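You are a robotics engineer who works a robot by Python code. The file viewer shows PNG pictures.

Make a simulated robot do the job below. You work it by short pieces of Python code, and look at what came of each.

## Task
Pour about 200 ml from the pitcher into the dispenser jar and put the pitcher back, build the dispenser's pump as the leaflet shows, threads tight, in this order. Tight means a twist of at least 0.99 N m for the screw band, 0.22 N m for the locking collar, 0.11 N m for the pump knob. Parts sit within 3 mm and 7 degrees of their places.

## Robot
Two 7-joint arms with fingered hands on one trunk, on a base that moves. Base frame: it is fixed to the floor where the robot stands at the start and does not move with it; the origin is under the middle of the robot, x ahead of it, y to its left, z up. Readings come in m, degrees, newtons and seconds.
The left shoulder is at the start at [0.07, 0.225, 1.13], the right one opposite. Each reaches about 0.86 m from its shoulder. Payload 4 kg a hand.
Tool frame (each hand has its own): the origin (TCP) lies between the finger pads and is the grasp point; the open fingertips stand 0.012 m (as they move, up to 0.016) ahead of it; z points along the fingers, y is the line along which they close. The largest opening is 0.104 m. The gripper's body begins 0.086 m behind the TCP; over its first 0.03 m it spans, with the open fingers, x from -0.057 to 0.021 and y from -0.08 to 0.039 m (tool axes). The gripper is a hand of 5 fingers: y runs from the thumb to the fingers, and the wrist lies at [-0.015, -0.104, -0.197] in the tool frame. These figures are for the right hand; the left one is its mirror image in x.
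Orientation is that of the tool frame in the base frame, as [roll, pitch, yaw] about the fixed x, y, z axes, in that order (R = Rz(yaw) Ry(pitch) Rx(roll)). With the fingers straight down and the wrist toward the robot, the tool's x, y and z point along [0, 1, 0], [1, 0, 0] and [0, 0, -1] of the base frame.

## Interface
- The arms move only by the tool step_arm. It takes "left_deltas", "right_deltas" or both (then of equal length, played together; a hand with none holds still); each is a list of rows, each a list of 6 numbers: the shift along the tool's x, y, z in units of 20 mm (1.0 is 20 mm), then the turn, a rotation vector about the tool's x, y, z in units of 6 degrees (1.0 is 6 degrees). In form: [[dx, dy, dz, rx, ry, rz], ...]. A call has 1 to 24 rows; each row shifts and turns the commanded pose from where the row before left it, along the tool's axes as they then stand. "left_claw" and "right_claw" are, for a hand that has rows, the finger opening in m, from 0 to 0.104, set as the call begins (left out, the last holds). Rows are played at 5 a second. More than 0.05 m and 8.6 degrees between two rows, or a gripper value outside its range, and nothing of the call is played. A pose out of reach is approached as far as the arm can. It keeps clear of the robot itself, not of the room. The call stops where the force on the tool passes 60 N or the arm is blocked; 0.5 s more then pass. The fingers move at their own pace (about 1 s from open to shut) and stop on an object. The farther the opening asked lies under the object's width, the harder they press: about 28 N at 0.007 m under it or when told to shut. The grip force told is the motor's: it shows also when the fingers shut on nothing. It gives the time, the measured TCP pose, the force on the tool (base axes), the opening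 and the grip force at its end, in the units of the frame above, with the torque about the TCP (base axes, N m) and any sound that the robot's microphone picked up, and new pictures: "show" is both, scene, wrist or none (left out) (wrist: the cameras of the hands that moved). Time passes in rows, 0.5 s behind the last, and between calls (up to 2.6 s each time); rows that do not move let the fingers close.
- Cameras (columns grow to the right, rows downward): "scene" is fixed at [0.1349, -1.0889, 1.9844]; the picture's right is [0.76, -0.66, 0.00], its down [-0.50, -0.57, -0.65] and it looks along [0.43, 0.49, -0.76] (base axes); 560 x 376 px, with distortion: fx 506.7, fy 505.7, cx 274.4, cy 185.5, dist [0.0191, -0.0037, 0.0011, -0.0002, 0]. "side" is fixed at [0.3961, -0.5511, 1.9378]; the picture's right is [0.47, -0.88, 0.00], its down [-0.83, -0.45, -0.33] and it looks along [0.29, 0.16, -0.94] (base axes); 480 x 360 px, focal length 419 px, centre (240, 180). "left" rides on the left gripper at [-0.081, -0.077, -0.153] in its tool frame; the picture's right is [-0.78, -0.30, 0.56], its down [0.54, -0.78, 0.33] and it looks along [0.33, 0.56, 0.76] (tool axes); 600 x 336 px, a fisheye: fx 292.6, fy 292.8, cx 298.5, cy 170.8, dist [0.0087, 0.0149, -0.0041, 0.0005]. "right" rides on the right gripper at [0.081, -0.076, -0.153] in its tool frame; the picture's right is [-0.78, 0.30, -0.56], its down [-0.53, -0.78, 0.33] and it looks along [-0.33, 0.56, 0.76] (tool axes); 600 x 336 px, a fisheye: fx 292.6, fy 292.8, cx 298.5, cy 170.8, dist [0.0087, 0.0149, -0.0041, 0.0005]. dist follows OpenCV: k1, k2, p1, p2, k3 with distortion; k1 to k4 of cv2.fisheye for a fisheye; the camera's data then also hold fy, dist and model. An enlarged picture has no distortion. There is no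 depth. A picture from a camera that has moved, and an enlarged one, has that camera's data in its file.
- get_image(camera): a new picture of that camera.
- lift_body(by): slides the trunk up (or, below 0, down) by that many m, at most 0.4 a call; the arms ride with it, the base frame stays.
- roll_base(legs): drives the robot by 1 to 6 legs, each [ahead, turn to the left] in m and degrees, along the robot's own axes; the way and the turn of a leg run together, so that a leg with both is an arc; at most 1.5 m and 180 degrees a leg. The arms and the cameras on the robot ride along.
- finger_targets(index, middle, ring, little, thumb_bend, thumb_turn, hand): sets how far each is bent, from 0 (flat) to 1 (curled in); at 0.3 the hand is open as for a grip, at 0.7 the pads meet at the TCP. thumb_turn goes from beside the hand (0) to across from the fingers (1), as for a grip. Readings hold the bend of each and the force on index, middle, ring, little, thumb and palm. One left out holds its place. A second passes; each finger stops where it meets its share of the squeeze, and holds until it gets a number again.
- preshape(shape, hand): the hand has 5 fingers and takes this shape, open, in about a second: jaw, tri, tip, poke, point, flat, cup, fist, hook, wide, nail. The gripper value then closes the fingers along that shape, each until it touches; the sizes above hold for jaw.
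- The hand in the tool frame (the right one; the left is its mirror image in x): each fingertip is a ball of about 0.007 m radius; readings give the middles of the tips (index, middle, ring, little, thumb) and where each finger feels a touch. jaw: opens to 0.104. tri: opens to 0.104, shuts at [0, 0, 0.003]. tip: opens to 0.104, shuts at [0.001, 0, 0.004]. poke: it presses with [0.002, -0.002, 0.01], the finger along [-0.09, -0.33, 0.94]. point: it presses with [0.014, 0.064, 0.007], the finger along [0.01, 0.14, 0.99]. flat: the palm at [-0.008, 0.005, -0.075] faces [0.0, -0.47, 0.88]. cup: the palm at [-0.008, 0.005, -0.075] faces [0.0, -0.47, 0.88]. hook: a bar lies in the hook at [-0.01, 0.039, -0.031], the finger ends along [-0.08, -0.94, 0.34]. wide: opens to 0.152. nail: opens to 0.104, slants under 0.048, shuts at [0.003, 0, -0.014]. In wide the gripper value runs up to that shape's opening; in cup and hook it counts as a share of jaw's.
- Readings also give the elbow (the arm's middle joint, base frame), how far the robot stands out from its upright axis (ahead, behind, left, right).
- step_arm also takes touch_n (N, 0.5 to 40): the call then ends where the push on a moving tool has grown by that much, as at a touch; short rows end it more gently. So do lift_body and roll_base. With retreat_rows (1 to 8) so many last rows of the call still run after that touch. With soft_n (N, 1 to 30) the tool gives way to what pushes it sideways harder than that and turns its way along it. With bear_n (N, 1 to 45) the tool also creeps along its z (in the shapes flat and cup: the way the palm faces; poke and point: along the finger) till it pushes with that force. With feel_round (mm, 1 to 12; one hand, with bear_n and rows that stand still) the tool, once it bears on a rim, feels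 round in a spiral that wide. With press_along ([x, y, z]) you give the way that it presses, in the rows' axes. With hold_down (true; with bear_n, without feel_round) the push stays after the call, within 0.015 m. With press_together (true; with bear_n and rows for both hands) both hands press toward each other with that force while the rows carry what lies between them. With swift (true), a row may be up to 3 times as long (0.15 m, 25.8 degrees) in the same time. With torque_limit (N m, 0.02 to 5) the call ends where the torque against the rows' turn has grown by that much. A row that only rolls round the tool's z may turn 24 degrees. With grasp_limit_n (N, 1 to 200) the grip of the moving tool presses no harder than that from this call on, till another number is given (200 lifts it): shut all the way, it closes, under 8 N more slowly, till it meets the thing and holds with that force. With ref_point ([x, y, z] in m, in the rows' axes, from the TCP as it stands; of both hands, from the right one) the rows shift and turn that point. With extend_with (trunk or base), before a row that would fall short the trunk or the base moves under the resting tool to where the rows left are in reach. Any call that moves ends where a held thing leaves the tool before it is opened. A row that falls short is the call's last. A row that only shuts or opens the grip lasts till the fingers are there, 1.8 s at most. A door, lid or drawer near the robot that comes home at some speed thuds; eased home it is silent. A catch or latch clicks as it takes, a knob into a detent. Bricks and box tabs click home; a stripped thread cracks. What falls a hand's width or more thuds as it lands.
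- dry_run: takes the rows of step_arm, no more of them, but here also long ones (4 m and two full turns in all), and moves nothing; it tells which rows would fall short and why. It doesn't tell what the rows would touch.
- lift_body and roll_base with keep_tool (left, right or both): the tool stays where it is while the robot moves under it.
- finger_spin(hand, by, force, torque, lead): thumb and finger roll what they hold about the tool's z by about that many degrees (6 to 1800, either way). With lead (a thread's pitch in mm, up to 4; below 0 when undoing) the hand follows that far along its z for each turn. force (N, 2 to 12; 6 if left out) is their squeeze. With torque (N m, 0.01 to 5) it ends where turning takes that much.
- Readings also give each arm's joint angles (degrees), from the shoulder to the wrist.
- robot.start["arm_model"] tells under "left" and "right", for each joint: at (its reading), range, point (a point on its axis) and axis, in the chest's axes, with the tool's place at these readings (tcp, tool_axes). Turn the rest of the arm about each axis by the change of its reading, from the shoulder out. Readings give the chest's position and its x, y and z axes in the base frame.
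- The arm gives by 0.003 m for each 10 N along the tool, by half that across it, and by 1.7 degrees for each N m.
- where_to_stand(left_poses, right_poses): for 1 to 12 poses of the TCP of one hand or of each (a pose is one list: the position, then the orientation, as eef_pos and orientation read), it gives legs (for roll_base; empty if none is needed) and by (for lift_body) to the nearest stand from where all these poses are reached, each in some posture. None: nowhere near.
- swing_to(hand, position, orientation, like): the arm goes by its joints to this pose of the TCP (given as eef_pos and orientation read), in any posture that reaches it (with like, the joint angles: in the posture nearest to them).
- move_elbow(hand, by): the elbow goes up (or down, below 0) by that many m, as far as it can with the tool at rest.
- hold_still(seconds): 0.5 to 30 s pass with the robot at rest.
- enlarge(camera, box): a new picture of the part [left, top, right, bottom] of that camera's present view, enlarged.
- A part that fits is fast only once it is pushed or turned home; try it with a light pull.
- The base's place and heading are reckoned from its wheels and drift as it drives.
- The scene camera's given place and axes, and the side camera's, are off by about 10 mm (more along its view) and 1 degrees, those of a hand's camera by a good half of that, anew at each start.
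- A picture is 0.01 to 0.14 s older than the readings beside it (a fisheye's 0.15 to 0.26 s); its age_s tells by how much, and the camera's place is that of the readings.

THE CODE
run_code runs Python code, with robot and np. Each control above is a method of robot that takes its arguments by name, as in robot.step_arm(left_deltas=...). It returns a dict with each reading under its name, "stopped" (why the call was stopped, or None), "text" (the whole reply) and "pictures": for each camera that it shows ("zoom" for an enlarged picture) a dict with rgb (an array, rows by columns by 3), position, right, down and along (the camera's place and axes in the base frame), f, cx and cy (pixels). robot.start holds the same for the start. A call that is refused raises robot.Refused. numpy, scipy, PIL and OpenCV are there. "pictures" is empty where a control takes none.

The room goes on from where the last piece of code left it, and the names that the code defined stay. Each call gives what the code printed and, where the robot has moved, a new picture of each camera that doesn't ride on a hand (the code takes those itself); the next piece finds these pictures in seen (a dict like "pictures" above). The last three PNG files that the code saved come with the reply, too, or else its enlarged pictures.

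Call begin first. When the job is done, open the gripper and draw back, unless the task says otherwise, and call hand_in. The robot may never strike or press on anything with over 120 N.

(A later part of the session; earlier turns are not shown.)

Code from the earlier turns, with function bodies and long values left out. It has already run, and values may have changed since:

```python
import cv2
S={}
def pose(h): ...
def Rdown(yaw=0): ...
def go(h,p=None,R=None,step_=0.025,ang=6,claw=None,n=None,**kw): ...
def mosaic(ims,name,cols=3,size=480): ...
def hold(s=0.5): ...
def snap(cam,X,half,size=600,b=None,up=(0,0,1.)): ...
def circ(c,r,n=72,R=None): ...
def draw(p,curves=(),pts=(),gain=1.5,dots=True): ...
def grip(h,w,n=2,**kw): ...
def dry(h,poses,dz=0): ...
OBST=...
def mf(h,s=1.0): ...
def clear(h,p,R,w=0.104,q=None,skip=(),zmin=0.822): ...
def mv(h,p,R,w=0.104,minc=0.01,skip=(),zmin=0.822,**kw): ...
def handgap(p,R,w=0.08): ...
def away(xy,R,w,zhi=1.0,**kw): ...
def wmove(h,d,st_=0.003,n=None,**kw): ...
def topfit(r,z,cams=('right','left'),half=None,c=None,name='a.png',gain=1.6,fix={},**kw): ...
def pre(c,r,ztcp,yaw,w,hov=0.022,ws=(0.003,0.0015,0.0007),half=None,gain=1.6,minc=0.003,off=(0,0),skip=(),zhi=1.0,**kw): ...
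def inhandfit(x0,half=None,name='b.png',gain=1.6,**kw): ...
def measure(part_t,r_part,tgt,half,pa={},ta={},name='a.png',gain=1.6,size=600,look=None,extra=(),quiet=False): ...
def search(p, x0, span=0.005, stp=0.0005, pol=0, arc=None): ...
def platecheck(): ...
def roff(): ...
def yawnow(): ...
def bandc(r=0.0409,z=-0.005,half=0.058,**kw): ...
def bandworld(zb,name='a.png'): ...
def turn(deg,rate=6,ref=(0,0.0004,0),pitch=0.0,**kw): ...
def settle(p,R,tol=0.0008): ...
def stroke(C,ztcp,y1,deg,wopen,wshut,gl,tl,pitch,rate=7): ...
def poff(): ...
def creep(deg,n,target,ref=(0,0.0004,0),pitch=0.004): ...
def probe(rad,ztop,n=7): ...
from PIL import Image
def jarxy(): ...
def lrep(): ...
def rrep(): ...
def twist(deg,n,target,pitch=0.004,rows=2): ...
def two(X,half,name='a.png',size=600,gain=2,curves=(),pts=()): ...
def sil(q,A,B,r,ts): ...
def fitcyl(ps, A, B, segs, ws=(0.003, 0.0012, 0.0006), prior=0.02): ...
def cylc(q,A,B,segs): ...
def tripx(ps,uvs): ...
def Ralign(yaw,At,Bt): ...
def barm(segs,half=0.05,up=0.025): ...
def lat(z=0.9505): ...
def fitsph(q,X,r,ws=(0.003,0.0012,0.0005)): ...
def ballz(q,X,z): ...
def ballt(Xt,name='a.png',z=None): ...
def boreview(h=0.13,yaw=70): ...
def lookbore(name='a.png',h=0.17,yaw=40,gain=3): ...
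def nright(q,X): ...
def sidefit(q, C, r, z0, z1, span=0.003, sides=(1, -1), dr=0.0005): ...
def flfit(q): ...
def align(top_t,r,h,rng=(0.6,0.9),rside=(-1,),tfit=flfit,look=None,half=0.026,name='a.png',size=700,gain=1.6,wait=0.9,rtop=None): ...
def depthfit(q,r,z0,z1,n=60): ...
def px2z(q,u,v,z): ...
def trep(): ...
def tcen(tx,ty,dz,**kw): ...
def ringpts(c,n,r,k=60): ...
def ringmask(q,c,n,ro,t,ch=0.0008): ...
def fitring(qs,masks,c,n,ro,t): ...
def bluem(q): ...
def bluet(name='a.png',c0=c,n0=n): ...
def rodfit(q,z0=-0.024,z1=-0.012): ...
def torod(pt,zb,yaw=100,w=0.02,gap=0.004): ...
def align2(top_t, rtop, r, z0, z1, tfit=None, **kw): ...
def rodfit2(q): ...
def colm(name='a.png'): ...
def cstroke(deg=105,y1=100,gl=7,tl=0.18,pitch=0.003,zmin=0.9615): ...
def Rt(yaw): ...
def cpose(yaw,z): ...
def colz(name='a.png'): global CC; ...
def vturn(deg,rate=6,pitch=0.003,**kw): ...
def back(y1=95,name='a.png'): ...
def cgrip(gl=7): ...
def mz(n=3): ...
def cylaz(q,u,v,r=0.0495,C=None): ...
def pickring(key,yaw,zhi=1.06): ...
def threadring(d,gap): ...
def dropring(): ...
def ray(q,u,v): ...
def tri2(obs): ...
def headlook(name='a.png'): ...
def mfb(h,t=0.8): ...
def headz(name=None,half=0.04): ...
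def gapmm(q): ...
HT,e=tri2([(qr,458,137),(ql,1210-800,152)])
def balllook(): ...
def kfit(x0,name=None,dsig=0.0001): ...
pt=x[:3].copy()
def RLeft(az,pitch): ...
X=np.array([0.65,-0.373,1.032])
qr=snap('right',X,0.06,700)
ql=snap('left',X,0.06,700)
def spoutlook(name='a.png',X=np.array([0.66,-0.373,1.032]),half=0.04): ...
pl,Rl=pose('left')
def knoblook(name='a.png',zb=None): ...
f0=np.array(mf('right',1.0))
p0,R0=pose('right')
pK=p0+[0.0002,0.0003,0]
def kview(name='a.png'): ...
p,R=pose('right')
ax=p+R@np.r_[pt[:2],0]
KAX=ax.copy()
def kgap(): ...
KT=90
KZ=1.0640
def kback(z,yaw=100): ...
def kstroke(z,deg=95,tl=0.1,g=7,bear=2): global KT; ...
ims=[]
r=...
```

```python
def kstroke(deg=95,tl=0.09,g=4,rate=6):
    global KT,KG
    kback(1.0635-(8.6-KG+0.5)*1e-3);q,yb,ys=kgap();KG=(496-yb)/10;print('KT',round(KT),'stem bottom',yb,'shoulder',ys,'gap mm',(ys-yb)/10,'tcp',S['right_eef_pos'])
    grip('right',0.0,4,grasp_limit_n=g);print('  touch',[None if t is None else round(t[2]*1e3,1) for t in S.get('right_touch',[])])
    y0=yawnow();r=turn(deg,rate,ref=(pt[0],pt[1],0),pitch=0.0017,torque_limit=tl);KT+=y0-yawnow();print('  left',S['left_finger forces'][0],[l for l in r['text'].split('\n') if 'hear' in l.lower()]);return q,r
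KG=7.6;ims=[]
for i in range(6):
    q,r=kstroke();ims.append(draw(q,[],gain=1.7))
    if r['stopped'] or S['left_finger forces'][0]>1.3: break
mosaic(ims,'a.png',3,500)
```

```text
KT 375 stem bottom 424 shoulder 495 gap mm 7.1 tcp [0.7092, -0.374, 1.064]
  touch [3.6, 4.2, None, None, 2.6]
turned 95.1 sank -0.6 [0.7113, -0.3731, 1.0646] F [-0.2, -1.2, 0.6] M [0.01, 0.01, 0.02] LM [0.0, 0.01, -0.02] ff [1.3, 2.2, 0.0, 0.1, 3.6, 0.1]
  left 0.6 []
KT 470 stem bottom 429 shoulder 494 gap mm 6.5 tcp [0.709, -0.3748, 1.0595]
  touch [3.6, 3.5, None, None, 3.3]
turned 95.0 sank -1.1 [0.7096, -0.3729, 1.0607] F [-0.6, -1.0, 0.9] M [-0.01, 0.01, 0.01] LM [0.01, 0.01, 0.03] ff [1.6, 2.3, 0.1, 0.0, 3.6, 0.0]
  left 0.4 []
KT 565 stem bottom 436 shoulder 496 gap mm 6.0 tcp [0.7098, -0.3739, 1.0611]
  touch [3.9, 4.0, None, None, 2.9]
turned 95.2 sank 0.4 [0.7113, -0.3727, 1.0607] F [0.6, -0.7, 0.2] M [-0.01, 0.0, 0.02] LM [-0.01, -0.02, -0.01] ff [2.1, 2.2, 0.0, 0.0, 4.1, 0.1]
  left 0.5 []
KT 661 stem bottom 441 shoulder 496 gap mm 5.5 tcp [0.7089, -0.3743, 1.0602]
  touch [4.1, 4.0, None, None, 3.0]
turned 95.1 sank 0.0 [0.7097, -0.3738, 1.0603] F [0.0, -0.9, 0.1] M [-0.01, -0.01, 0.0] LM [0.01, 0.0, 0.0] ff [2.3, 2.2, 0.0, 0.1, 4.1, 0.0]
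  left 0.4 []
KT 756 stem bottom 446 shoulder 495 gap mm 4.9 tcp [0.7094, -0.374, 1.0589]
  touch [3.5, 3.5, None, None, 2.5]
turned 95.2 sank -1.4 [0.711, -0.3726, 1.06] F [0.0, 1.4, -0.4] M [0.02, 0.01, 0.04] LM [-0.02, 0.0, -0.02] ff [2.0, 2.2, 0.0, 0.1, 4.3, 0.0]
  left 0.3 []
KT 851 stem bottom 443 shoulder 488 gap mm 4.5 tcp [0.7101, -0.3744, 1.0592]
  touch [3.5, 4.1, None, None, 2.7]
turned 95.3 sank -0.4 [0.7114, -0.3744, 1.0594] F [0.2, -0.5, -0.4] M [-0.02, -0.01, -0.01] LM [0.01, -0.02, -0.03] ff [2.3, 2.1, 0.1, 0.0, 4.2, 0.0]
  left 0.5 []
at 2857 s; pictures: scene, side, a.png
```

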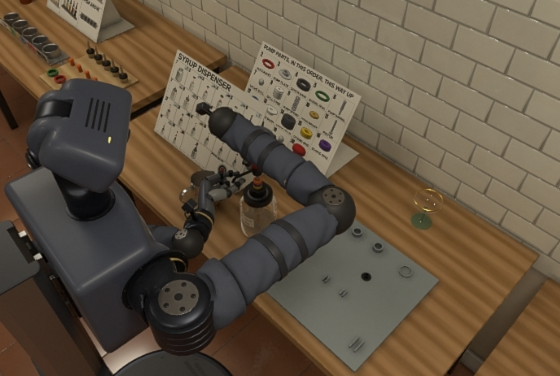

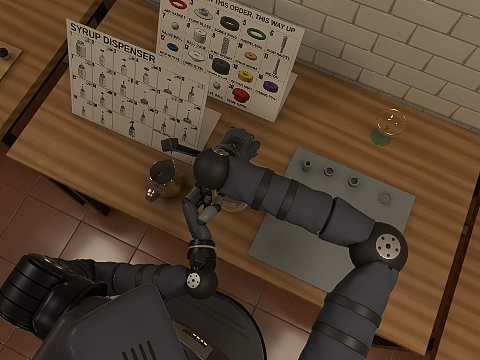

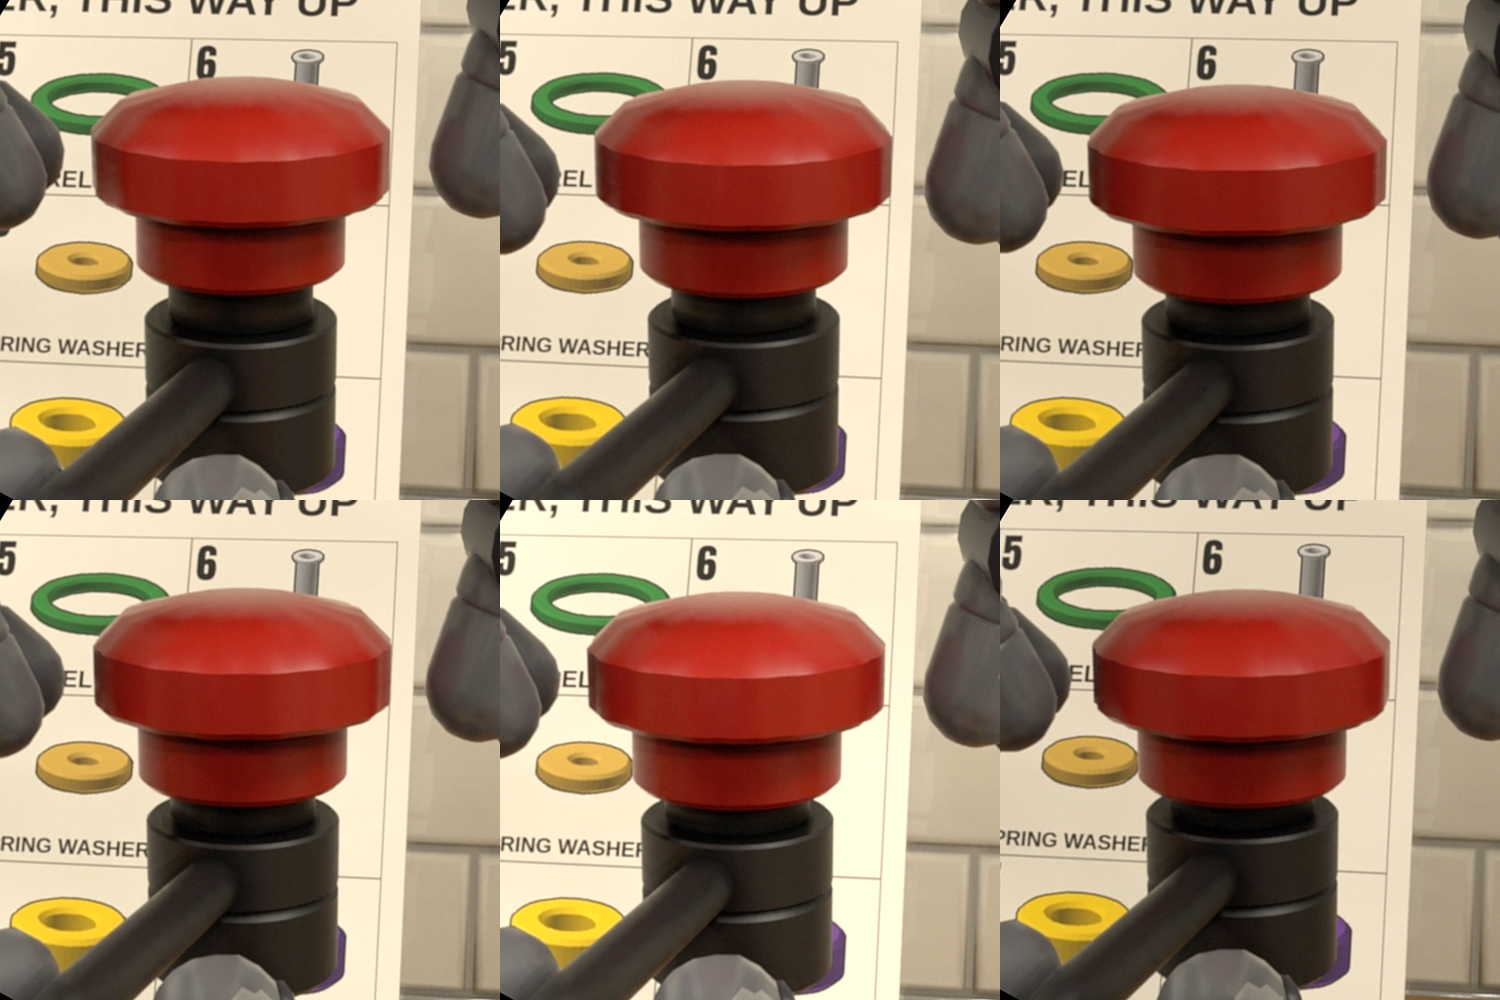

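```python
def kstroke(deg=95,tl=0.085,g=4,rate=5):
    global KT,KG
    kback(1.0635-(8.6-KG+0.5)*1e-3);q,yb,ys=kgap();KG=min(KG,max(KG-0.8,(ys-yb)/10));print('KT',round(KT),'stem bottom',yb,'shoulder',ys,'gap mm',(ys-yb)/10,'tcp',S['right_eef_pos'])
    grip('right',0.0,4,grasp_limit_n=g);print('  touch',[None if t is None else round(t[2]*1e3,1) for t in S.get('right_touch',[])])
    y0=yawnow();r=turn(deg,rate,ref=(pt[0],pt[1],0),pitch=0.002,torque_limit=tl);KT+=y0-yawnow();print('  left',S['left_finger forces'][0],[l for l in r['text'].split('\n') if 'hear' in l.lower()]);return q,r
KG=4.5;ims=[]
for i in range(5):
    q,r=kstroke();ims.append(draw(q,[],gain=1.7))
    if r['stopped'] or S['left_finger forces'][0]>1.1: break
mosaic(ims,'a.png',3,500);spoutlook('b.png',np.array([0.675,-0.373,1.04]),0.055)
```

```text
KT 946 stem bottom 448 shoulder 489 gap mm 4.1 tcp [0.7081, -0.3746, 1.0588]
  touch [4.5, 5.1, None, None, 2.7]
turned 95.3 sank -1.1 [0.7109, -0.3722, 1.059] F [-0.6, -1.0, -0.5] M [0.0, -0.01, 0.03] LM [0.0, 0.01, -0.02] ff [1.6, 1.7, 0.0, 0.0, 2.9, 0.0]
  left 0.5 []
KT 1041 stem bottom 453 shoulder 489 gap mm 3.6 tcp [0.7087, -0.3733, 1.0599]
  touch [4.4, 4.5, None, None, 2.8]
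STOP: stopped in row 12 (right hand): the torque grew by the amount asked
turned 55.6 sank 0.9 [0.7107, -0.3747, 1.059] F [0.2, -1.1, -0.1] M [0.0, -0.04, 0.08] LM [0.0, 0.03, 0.01] ff [1.1, 2.7, 0.0, 0.0, 4.3, 0.0]
  left 1.8 []
at 2882 s; pictures: scene, side, a.png, b.png
```

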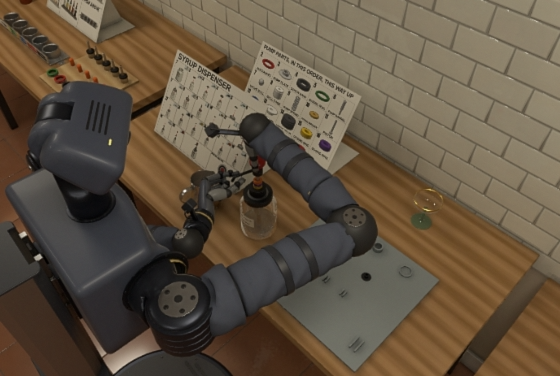

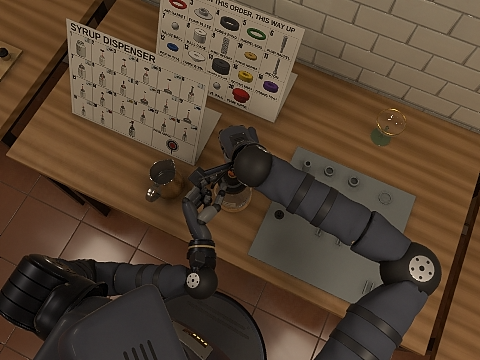

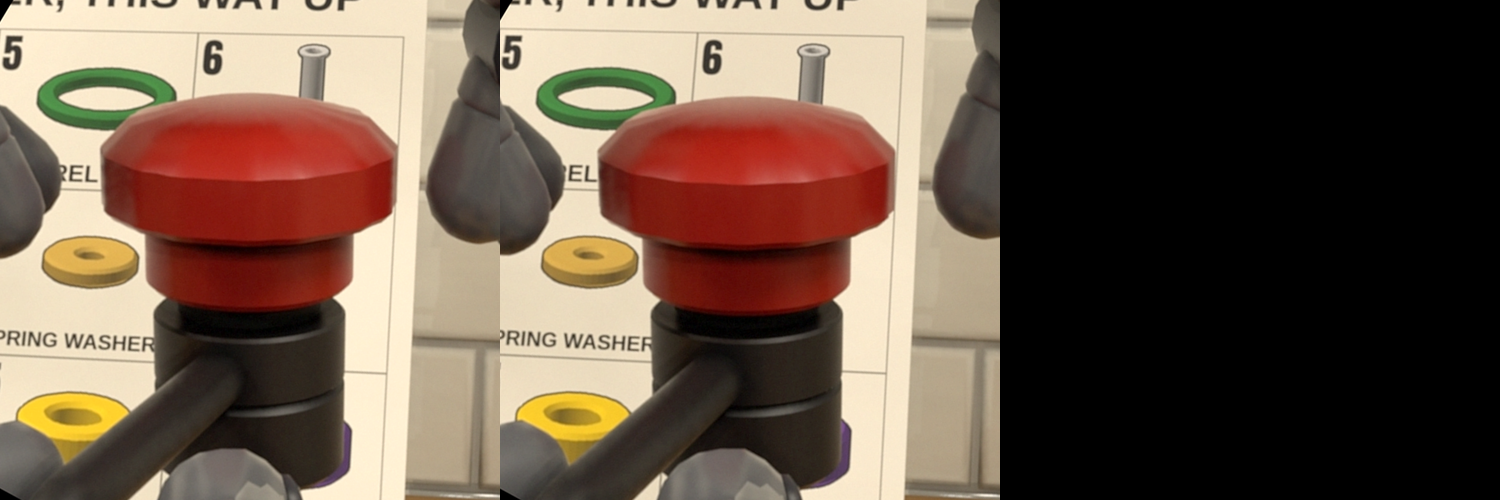

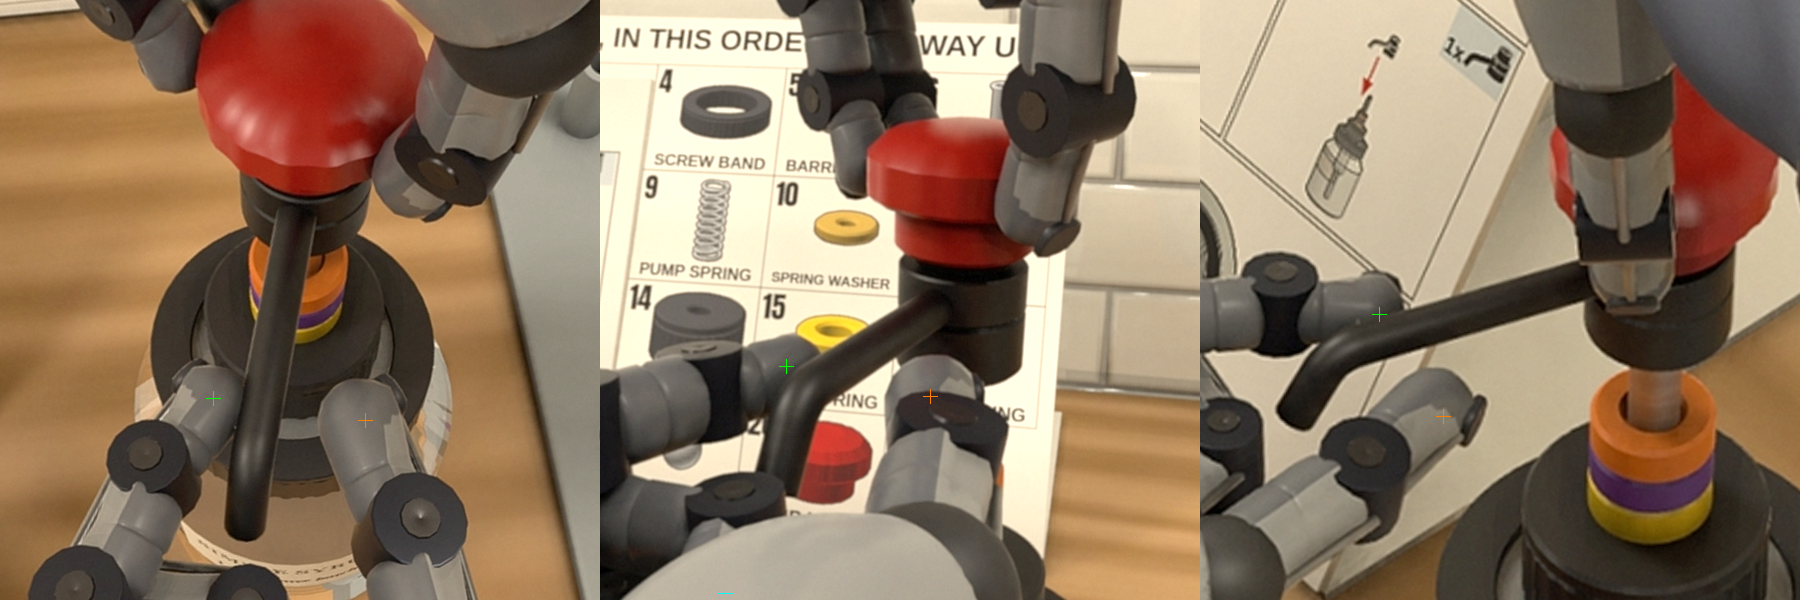

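```python
grip('right',0.0,3,grasp_limit_n=8)
def tq(n=6):
    m=[]
    for k in range(n): hold(0.5);m.append([S['right_moment'][2],S['left_finger forces'][0],S['left_wrist_force'][1]])
    return np.mean(m,0).round(3)
print(tq(8),yawnow(),S['left_fingertips'][0],S.get('left_touch'))
for i in range(8):
    r=turn(2.5,2.5,ref=(pt[0],pt[1],0),pitch=0.002);h=[l for l in r['text'].split('\n') if 'hear' in l.lower()];m=tq(6);print('   ->',m,round(yawnow(),1),S['left_fingertips'][0],h)
    if m[0]>0.145 or h: break
spoutlook('b.png',np.array([0.675,-0.373,1.04]),0.055)
```

```text
[0.109 1.988 1.725] 44.300000000000004 [-0.0006, 0.0123, 0.0037] [[-0.001, 0.0078, 0.0039], None, None, None, None]
turned 2.2 sank 0.0 [0.7106, -0.3743, 1.0588] F [0.0, -1.8, -1.1] M [0.0, -0.03, 0.11] LM [-0.01, 0.0, 0.04] ff [2.6, 4.1, 0.0, 0.0, 7.9, 0.0]
   -> [0.123 2.233 1.95 ] 41.9 [-0.001, 0.0131, 0.0046] []
turned 2.5 sank -0.1 [0.7109, -0.3743, 1.0589] F [-0.4, -1.9, 0.1] M [0.01, -0.04, 0.18] LM [-0.01, 0.02, 0.01] ff [2.4, 4.9, 0.1, 0.0, 8.1, 0.1]
   -> [0.14  2.617 2.733] 39.6 [-0.0004, 0.0125, 0.0042] []
turned 2.3 sank -0.1 [0.7109, -0.3747, 1.059] F [-0.3, -2.3, -0.1] M [-0.01, -0.02, 0.18] LM [-0.04, 0.01, 0.01] ff [2.3, 5.0, 0.1, 0.0, 8.2, 0.1]
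   -> [0.132 2.5   2.617] 37.1 [0.0005, 0.012, 0.0043] []
turned 2.4 sank 0.0 [0.7109, -0.3749, 1.0589] F [0.3, -2.9, 0.0] M [-0.03, 0.02, 0.18] LM [0.03, 0.01, 0.01] ff [2.2, 4.6, 0.0, 0.0, 8.7, 0.1]
   -> [0.162 2.917 2.8  ] 34.7 [-0.0007, 0.0131, 0.0043] []
at 2906 s; pictures: scene, side, b.png
```

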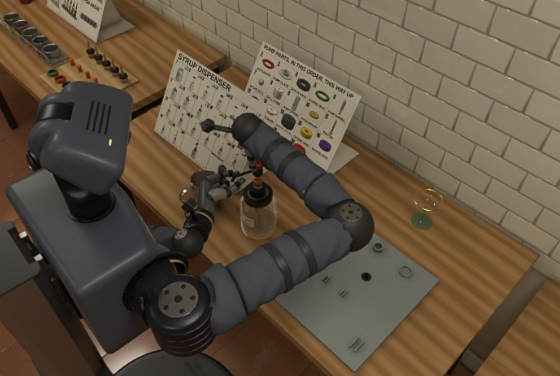

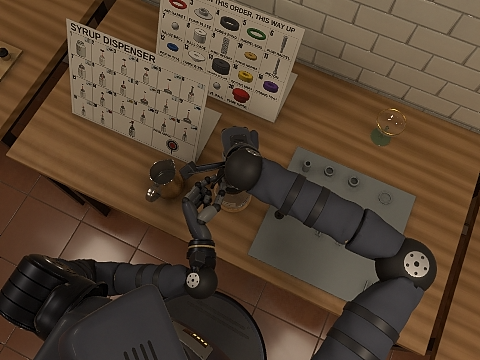

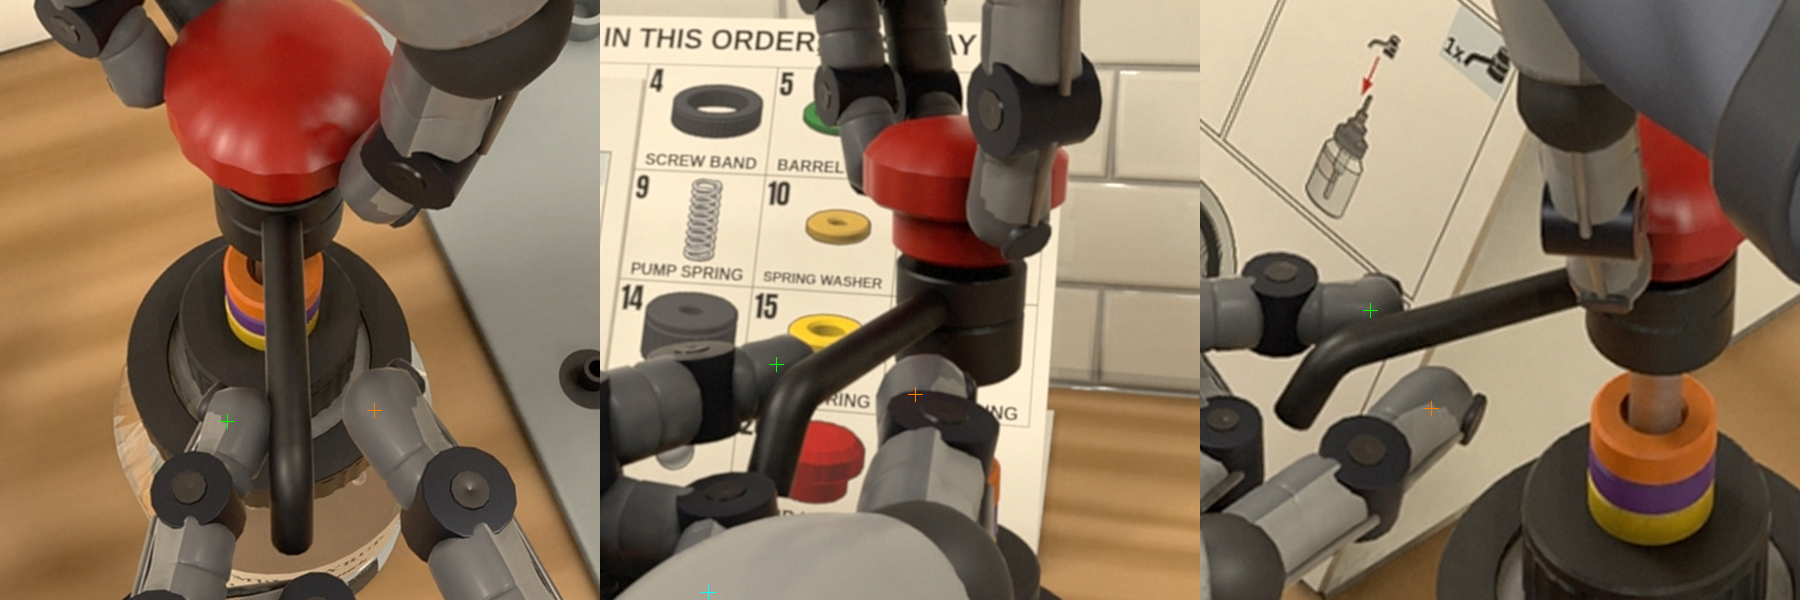

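```python
print(tq(8))
for i in range(4):
    r=turn(-1.5,1.5,ref=(pt[0],pt[1],0));m=tq(3);print('   ->',m)
    if m[1]<0.4: break
grip('left',0.04,4);hold(0.4)
grip('right',0.0,2,grasp_limit_n=4);grip('right',0.056,4);hold(0.6)
pl,Rl=pose('left');r=go('left',[0.605,-0.368,pl[2]],Rl,0.005,touch_n=2);print(r['stopped']);hold(1)
X=np.array([0.675,-0.373,1.035]);qr=snap('right',X,0.06,800);ql=snap('left',X,0.06,800);mosaic([draw(qr,[],gain=1.7),draw(ql,[],gain=1.7)],'a.png',2,800);print(yawnow())
```

```text
[0.154 2.75  3.05 ]
turned -1.5 sank 0.0 [0.7105, -0.3746, 1.0589] F [0.4, -1.1, 0.2] M [0.03, -0.02, 0.11] LM [0.01, 0.02, 0.06] ff [2.7, 5.5, 0.0, 0.0, 8.5, 0.0]
   -> [0.123 2.3   1.6  ]
turned -1.6 sank 0.0 [0.7107, -0.3747, 1.0589] F [0.7, -0.6, 0.2] M [0.03, 0.01, 0.09] LM [-0.02, 0.01, 0.02] ff [2.6, 5.4, 0.1, 0.1, 8.3, 0.1]
   -> [0.107 1.867 1.8  ]
turned -1.2 sank 0.0 [0.7105, -0.3746, 1.0589] F [1.0, -2.1, 0.1] M [0.02, 0.04, 0.1] LM [-0.02, -0.02, -0.01] ff [2.6, 5.5, 0.0, 0.1, 8.1, 0.0]
   -> [0.067 1.4   1.3  ]
turned -1.5 sank 0.0 [0.7107, -0.3746, 1.0589] F [0.2, -0.8, 0.6] M [0.0, -0.01, 0.07] LM [0.01, 0.02, -0.03] ff [2.6, 5.2, 0.1, 0.0, 8.1, 0.1]
   -> [0.02  0.367 0.067]
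Traceback (most recent call last):
  File "code286", line 5, in <module>
    grip('left',0.04,4);hold(0.4)
                        ~~~~^^^^^
  File "code16", line 3, in hold
    def hold(s=0.5): return upd(robot.hold_still(seconds=s))
                                ~~~~~~~~~~~~~~~~^^^^^^^^^^^
Refused: 0.4 is not a number from 0.5 to 30
at 2922 s; pictures: scene, side
```

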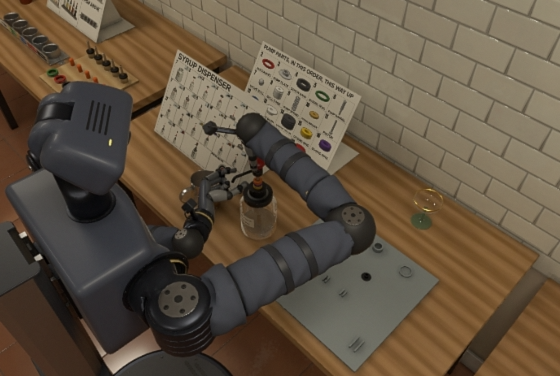

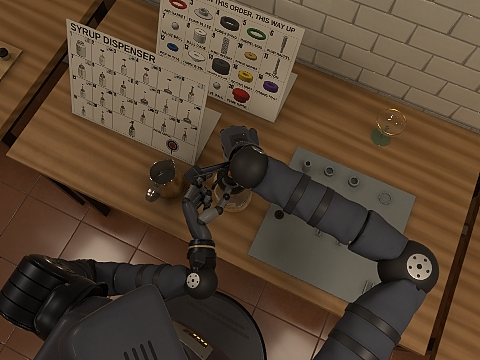

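```python
pl,Rl=pose('left');r=go('left',[0.605,-0.368,pl[2]],Rl,0.005,touch_n=2);print(r['stopped']);hold(1);rrep()
X=np.array([0.675,-0.373,1.035]);qr=snap('right',X,0.06,800);ql=snap('left',X,0.06,800);mosaic([draw(qr,[],gain=1.7),draw(ql,[],gain=1.7)],'a.png',2,800);print(yawnow())
```

```text
None
yaw 40.1 z 1.0589 w 0.0326 gf 7.9 ff [2.3, 5.9, 0.0, 0.1, 7.9, 0.1] F [-0.4, 0.6, 1.7] M [-0.03, 0.01, 0.04] | LM [-0.01, 0.06, 0.03] Lff [0.0, 0.0, 0.0, 0.0, 0.0, 0.0]
40.10034906709093
at 2926 s; pictures: scene, side, a.png
```

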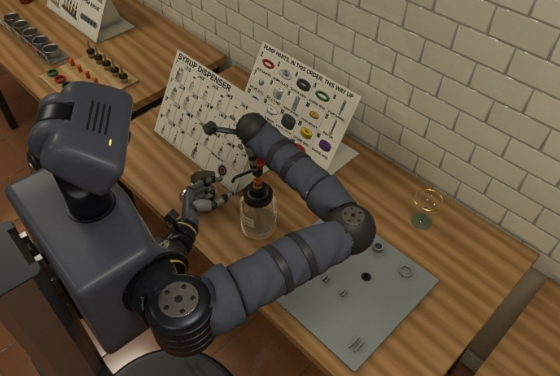

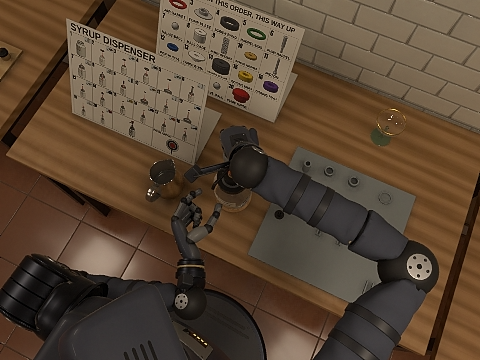

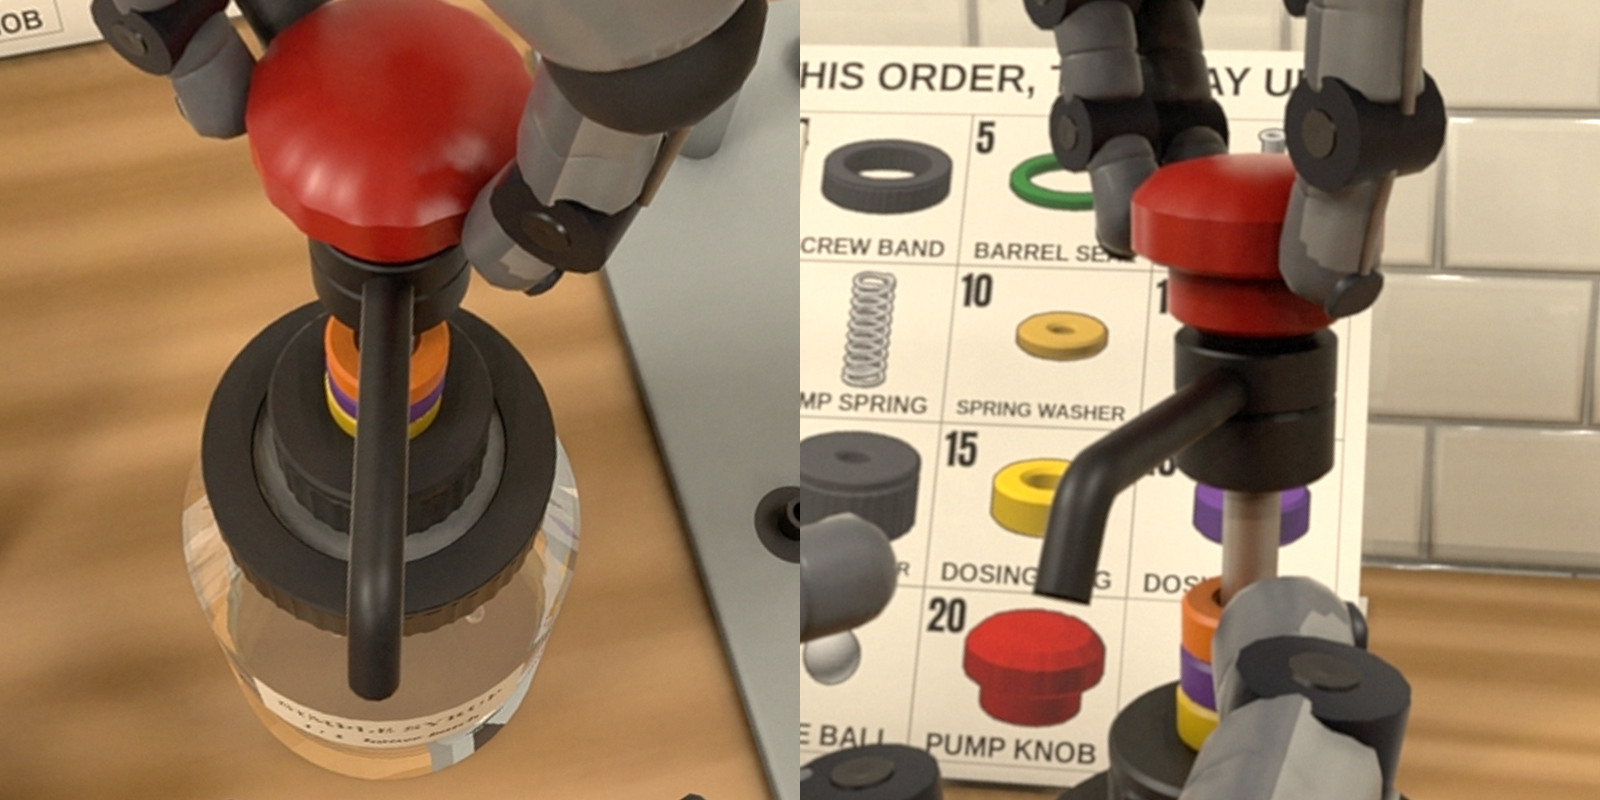

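```python
o=qr['position'];Cc=np.array([0.7107,-0.3743]);D=np.linalg.norm(Cc-o[:2]);print('cam az',np.degrees(np.arctan2(*(o[:2]-Cc)[::-1]))%360)
def cen(q,a,b_,z):
    A,B=px2z(q,*a,z),px2z(q,*b_,z);return (A+B)[:2]/2,np.linalg.norm(A-B)/2
print('band',cen(qr,(202,455),(556,455),0.935),'head',cen(qr,(310,262),(470,262),1.03))
tip,e=tri2([(qr,373,680),(ql,1063-800,597)]);print(tip,e)
hc=tri2([(qr,390,262),(ql,456,400)]);print(hc)
print('spout az',np.degrees(np.arctan2(*(tip-hc[0])[[1,0]]))%360)
ql2=snap('right',np.array([0.664,-0.369,0.86]),0.06,900);Image.fromarray(draw(ql2,[],gain=1.6)).save('a.png')
```

```text
cam az 173.07517404248975
band (array([ 0.7076, -0.3734]), np.float64(0.04043369179296317)) head (array([ 0.7018, -0.3757]), np.float64(0.012950986549411176))
[ 0.6374 -0.3626  1.0186] [0.51, 0.51]
(array([ 0.7043, -0.3764,  1.0259]), [0.41, 0.41])
spout az 168.33533403515224
at 2926 s; pictures: a.png
```

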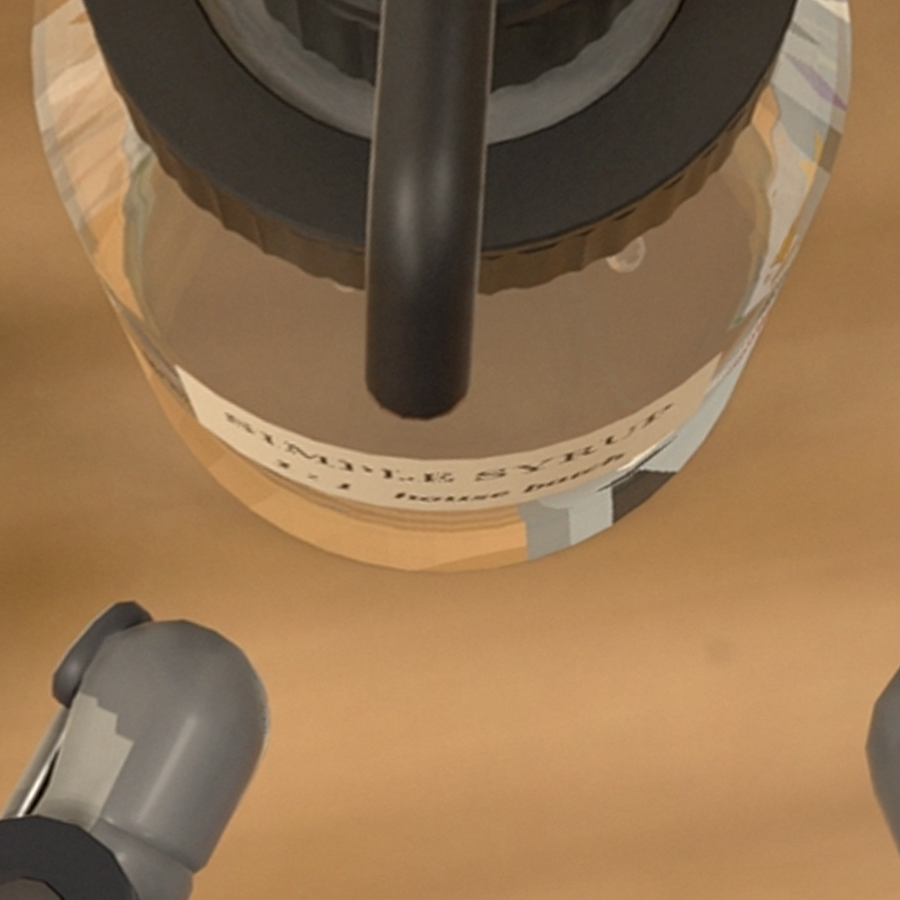

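```python
wmove('right',[0,0.001,0.0003],0.001)
r=turn(-5.2,1.5,ref=(pt[0],pt[1],0),torque_limit=0.08);print(tq(4))
grip('right',0.0,2,grasp_limit_n=3);hold(0.5);grip('right',0.058,5);hold(0.6)
r=wmove('right',[0,0,0.03],0.004,touch_n=2);print(r['stopped']);hold(1)
X=np.array([0.675,-0.373,1.035]);qr=snap('right',X,0.06,800);ql=snap('left',X,0.06,800);mosaic([draw(qr,[],gain=1.7),draw(ql,[],gain=1.7)],'a.png',2,800);print(yawnow())
```

```text
turned -5.2 sank -0.4 [0.7098, -0.3715, 1.0604] F [0.6, 0.4, -0.7] M [0.01, 0.0, -0.03] LM [0.0, 0.0, 0.0] ff [2.0, 5.8, 0.1, 0.0, 7.8, 0.0]
[-0.01   0.075 -0.35 ]
None
45.50069814268857
at 2938 s; pictures: scene, side, a.png
```

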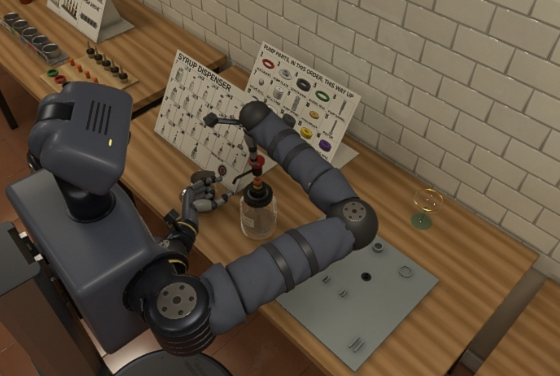

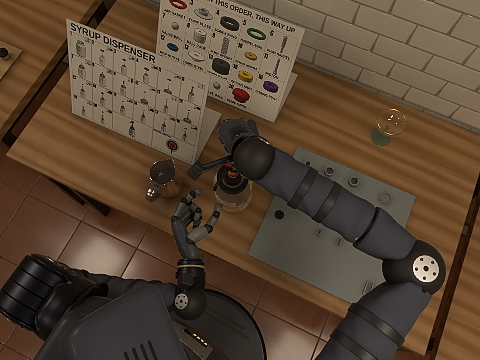

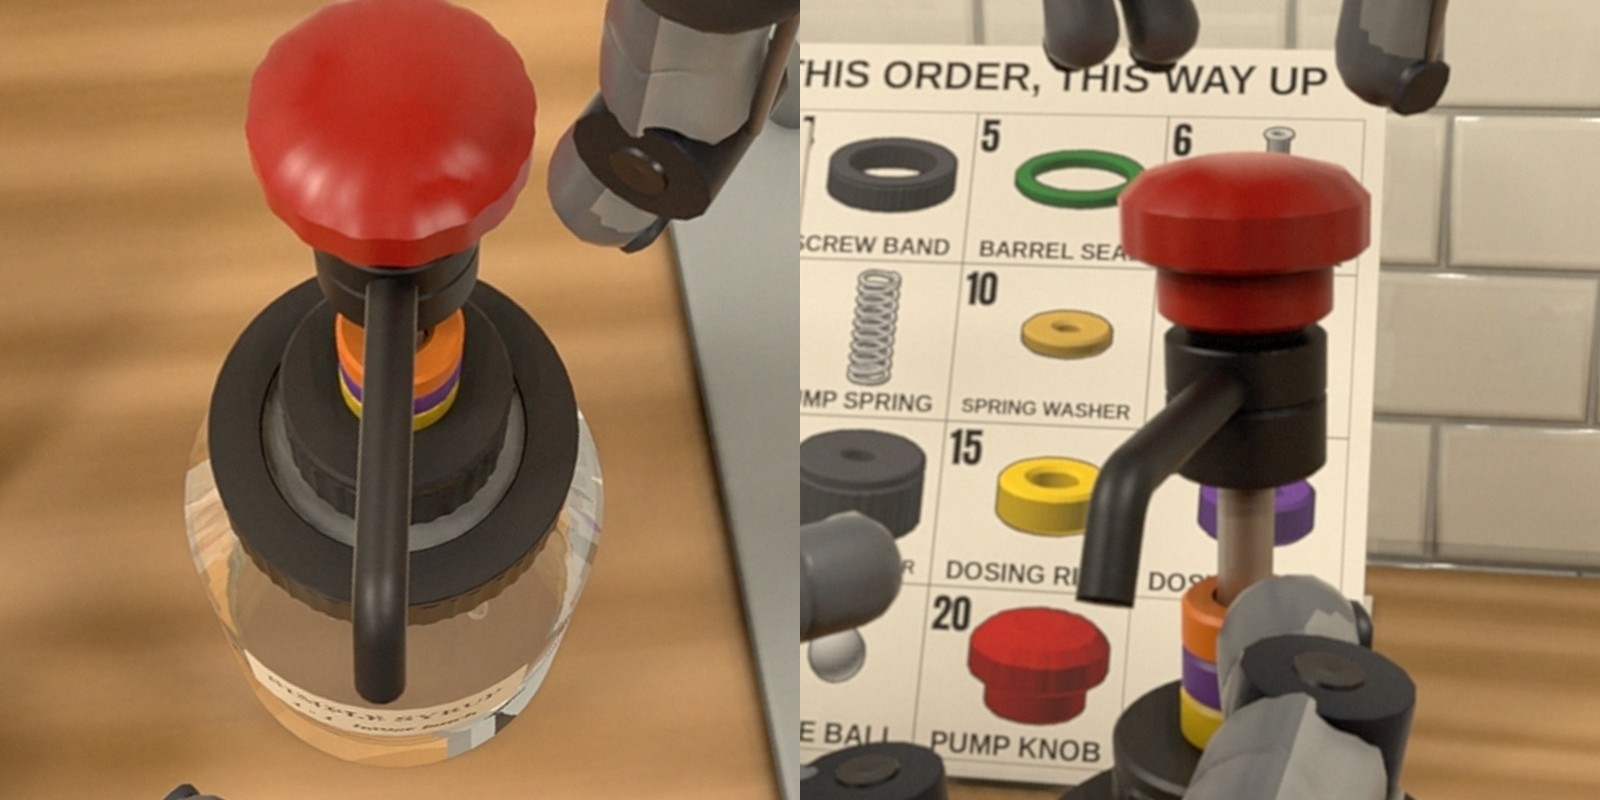

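```python
tip,e=tri2([(qr,380,682),(ql,306,601)]);hc,e2=tri2([(qr,392,125),(ql,445,200)]);print(tip,e,hc,e2)
print('spout az',np.degrees(np.arctan2(*(tip-hc)[[1,0]]))%360)
o=qr['position'];print('cam az',np.degrees(np.arctan2(*(o[:2]-Cc)[::-1]))%360)
A,B=px2z(qr,245,650,0.876),px2z(qr,526,665,0.876);v=B-A;print('label az (chord normal)',(np.degrees(np.arctan2(v[1],v[0]))-90)%360,A,B)
A,B=px2z(qr,391,300,1.032),px2z(qr,381,600,1.032);v=B-A;print('spout az (tube line)',np.degrees(np.arctan2(v[1],v[0]))%360)
```

```text
[ 0.6359 -0.3683  1.0192] [0.16, 0.16] [ 0.7077 -0.3737  1.0592] [0.22, 0.22]
spout az 175.6884450015063
cam az 177.41414374110667
label az (chord normal) 174.1215211907384 [ 0.6745 -0.3349  0.876 ] [ 0.6674 -0.4037  0.876 ]
spout az (tube line) 175.60051802291522
at 2938 s; pictures: none, as the robot has not moved
```

```python
OBST['rod']=(0.7105,-0.3745,0.022,1.067)
p,R=pose('right');go('right',[p[0],p[1],1.11],R,0.008)
views=[]
for yaw in (100,10):
    R=Rdown(yaw);t=np.r_[Cc,1.11]+R@np.array([0.045,-0.02,0])
    print(handgap(t,R,0.058),dry('right',[(t,R)])[:40].split('\n')[0])
    mv('right',t,R,0.058,0.012,step_=0.012,ang=6);hold(1);views.append(snap('right',np.r_[Cc,1.0],0.085,900))
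mosaic([draw(q,[circ(np.r_[Cc,1.0585],0.0208),circ(np.r_[Cc,0.960],0.0255),np.array([np.r_[Cc,z] for z in np.linspace(0.96,1.06,20)])],gain=1.7) for q in views],'a.png',2,900)
```

```text
0.074 every row is in reach
0.067 every row is in reach
at 2947 s; pictures: scene, side, a.png
```

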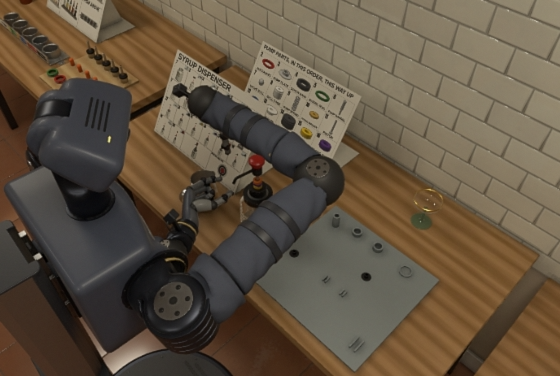

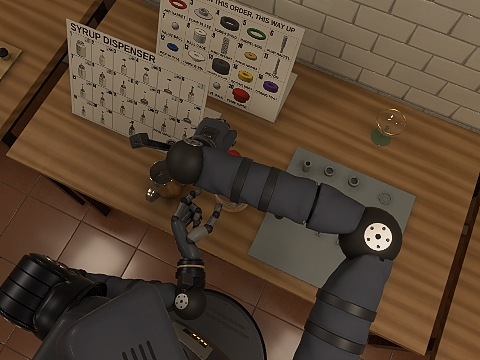

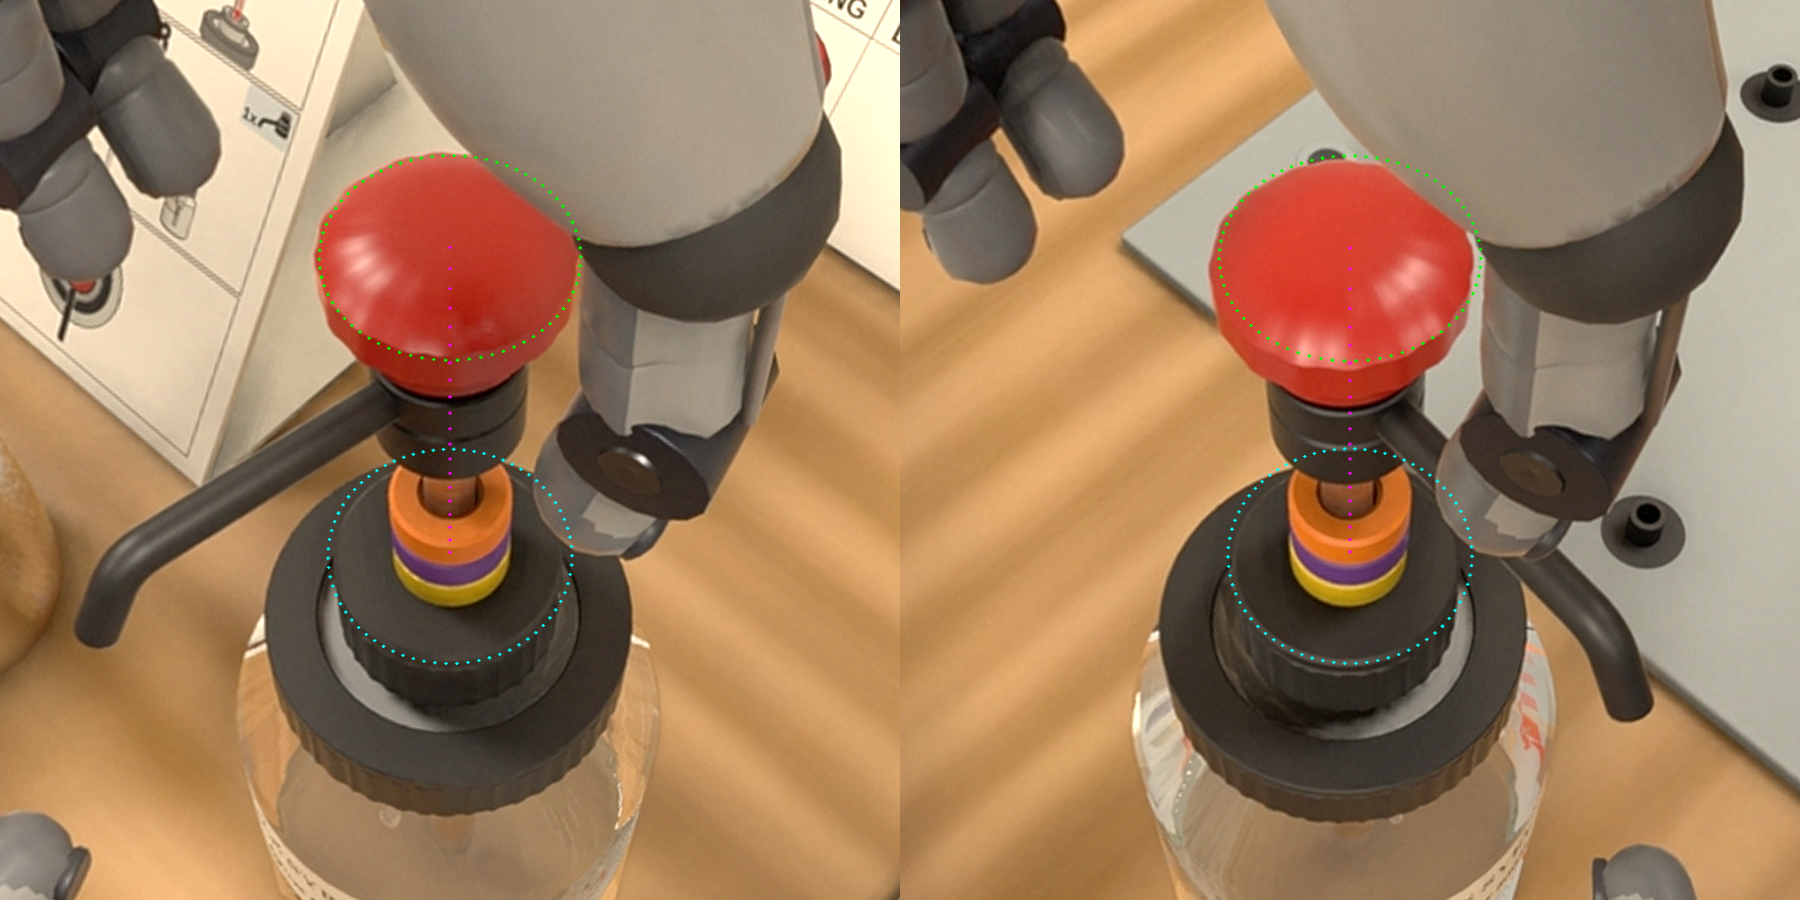

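```python
p,R=pose('right');go('right',[p[0],p[1],1.15],R,0.01)
tR=np.array([0.66,-0.66,1.12]);print(dry('right',[(tR,Rdown(30))])[:60].split('\n')[0])
mv('right',tR,Rdown(30),0.058,0.015,step_=0.018,ang=5)
pl,Rl=pose('left')
path=[(np.array([0.595,-0.368,pl[2]]),Rl),(np.array([0.585,-0.28,1.04]),RLeft(-4,0)),(np.array([0.57,-0.12,1.06]),RLeft(0,0))]
txt=dry('left',path);print(txt[:300])
for P_,R_ in path: print(clear('left',P_,R_,0.04))
if txt.startswith('every'):
    for P_,R_ in path:
        r=go('left',P_,R_,0.01,ang=3,touch_n=3);print(r['stopped'],S['left_eef_pos'])
        if r['stopped']: break
```

```text
every row is in reach
left hand would fall short: row 2, 3 (row 2: the arm would meet the robot's body; short by 0.028 m and 1.0 degrees; the last pose is in reach with the trunk moved by 0.05 m; with extend_with the robot looks for a place from which the rows are in reach)
left fingertips at the last pose, as now bent (
(0.037, 'sp3')
(0.072, 'sp3')
(0.141, 'handle')
at 2952 s; pictures: scene, side
```

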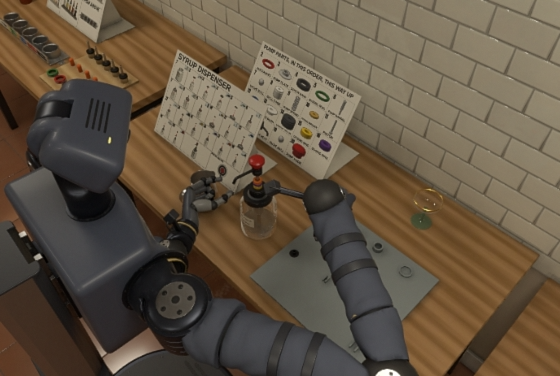

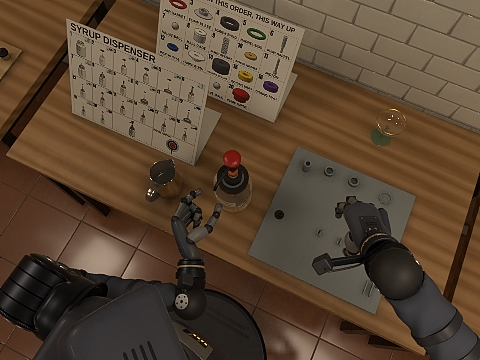

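```python
cands=[[(np.array([0.598,-0.33,1.02]),RLeft(-15,0)),(np.array([0.585,-0.26,1.01]),RLeft(-30,0)),(np.array([0.56,-0.14,1.02]),RLeft(-45,0))],
[(np.array([0.598,-0.368,1.0]),Rl),(np.array([0.58,-0.28,0.99]),RLeft(-20,0)),(np.array([0.56,-0.14,1.01]),RLeft(-35,0))],
[(np.array([0.598,-0.33,1.02]),RLeft(-15,-5)),(np.array([0.585,-0.26,1.01]),RLeft(-15,-10)),(np.array([0.57,-0.12,1.03]),RLeft(-15,-15))]]
for path in cands:
    print(dry('left',path)[:140].split('\n')[0],[clear('left',P_,R_,0.04) for P_,R_ in path])
```

```text
every row is in reach [(0.036, 'sp3'), (0.074, 'pitcher'), (0.108, 'handle')]
every row is in reach [(0.034, 'sp3'), (0.066, 'handle'), (0.099, 'handle')]
every row is in reach [(0.036, 'sp3'), (0.068, 'handle'), (0.106, 'handle')]
at 2952 s; pictures: scene, side
```

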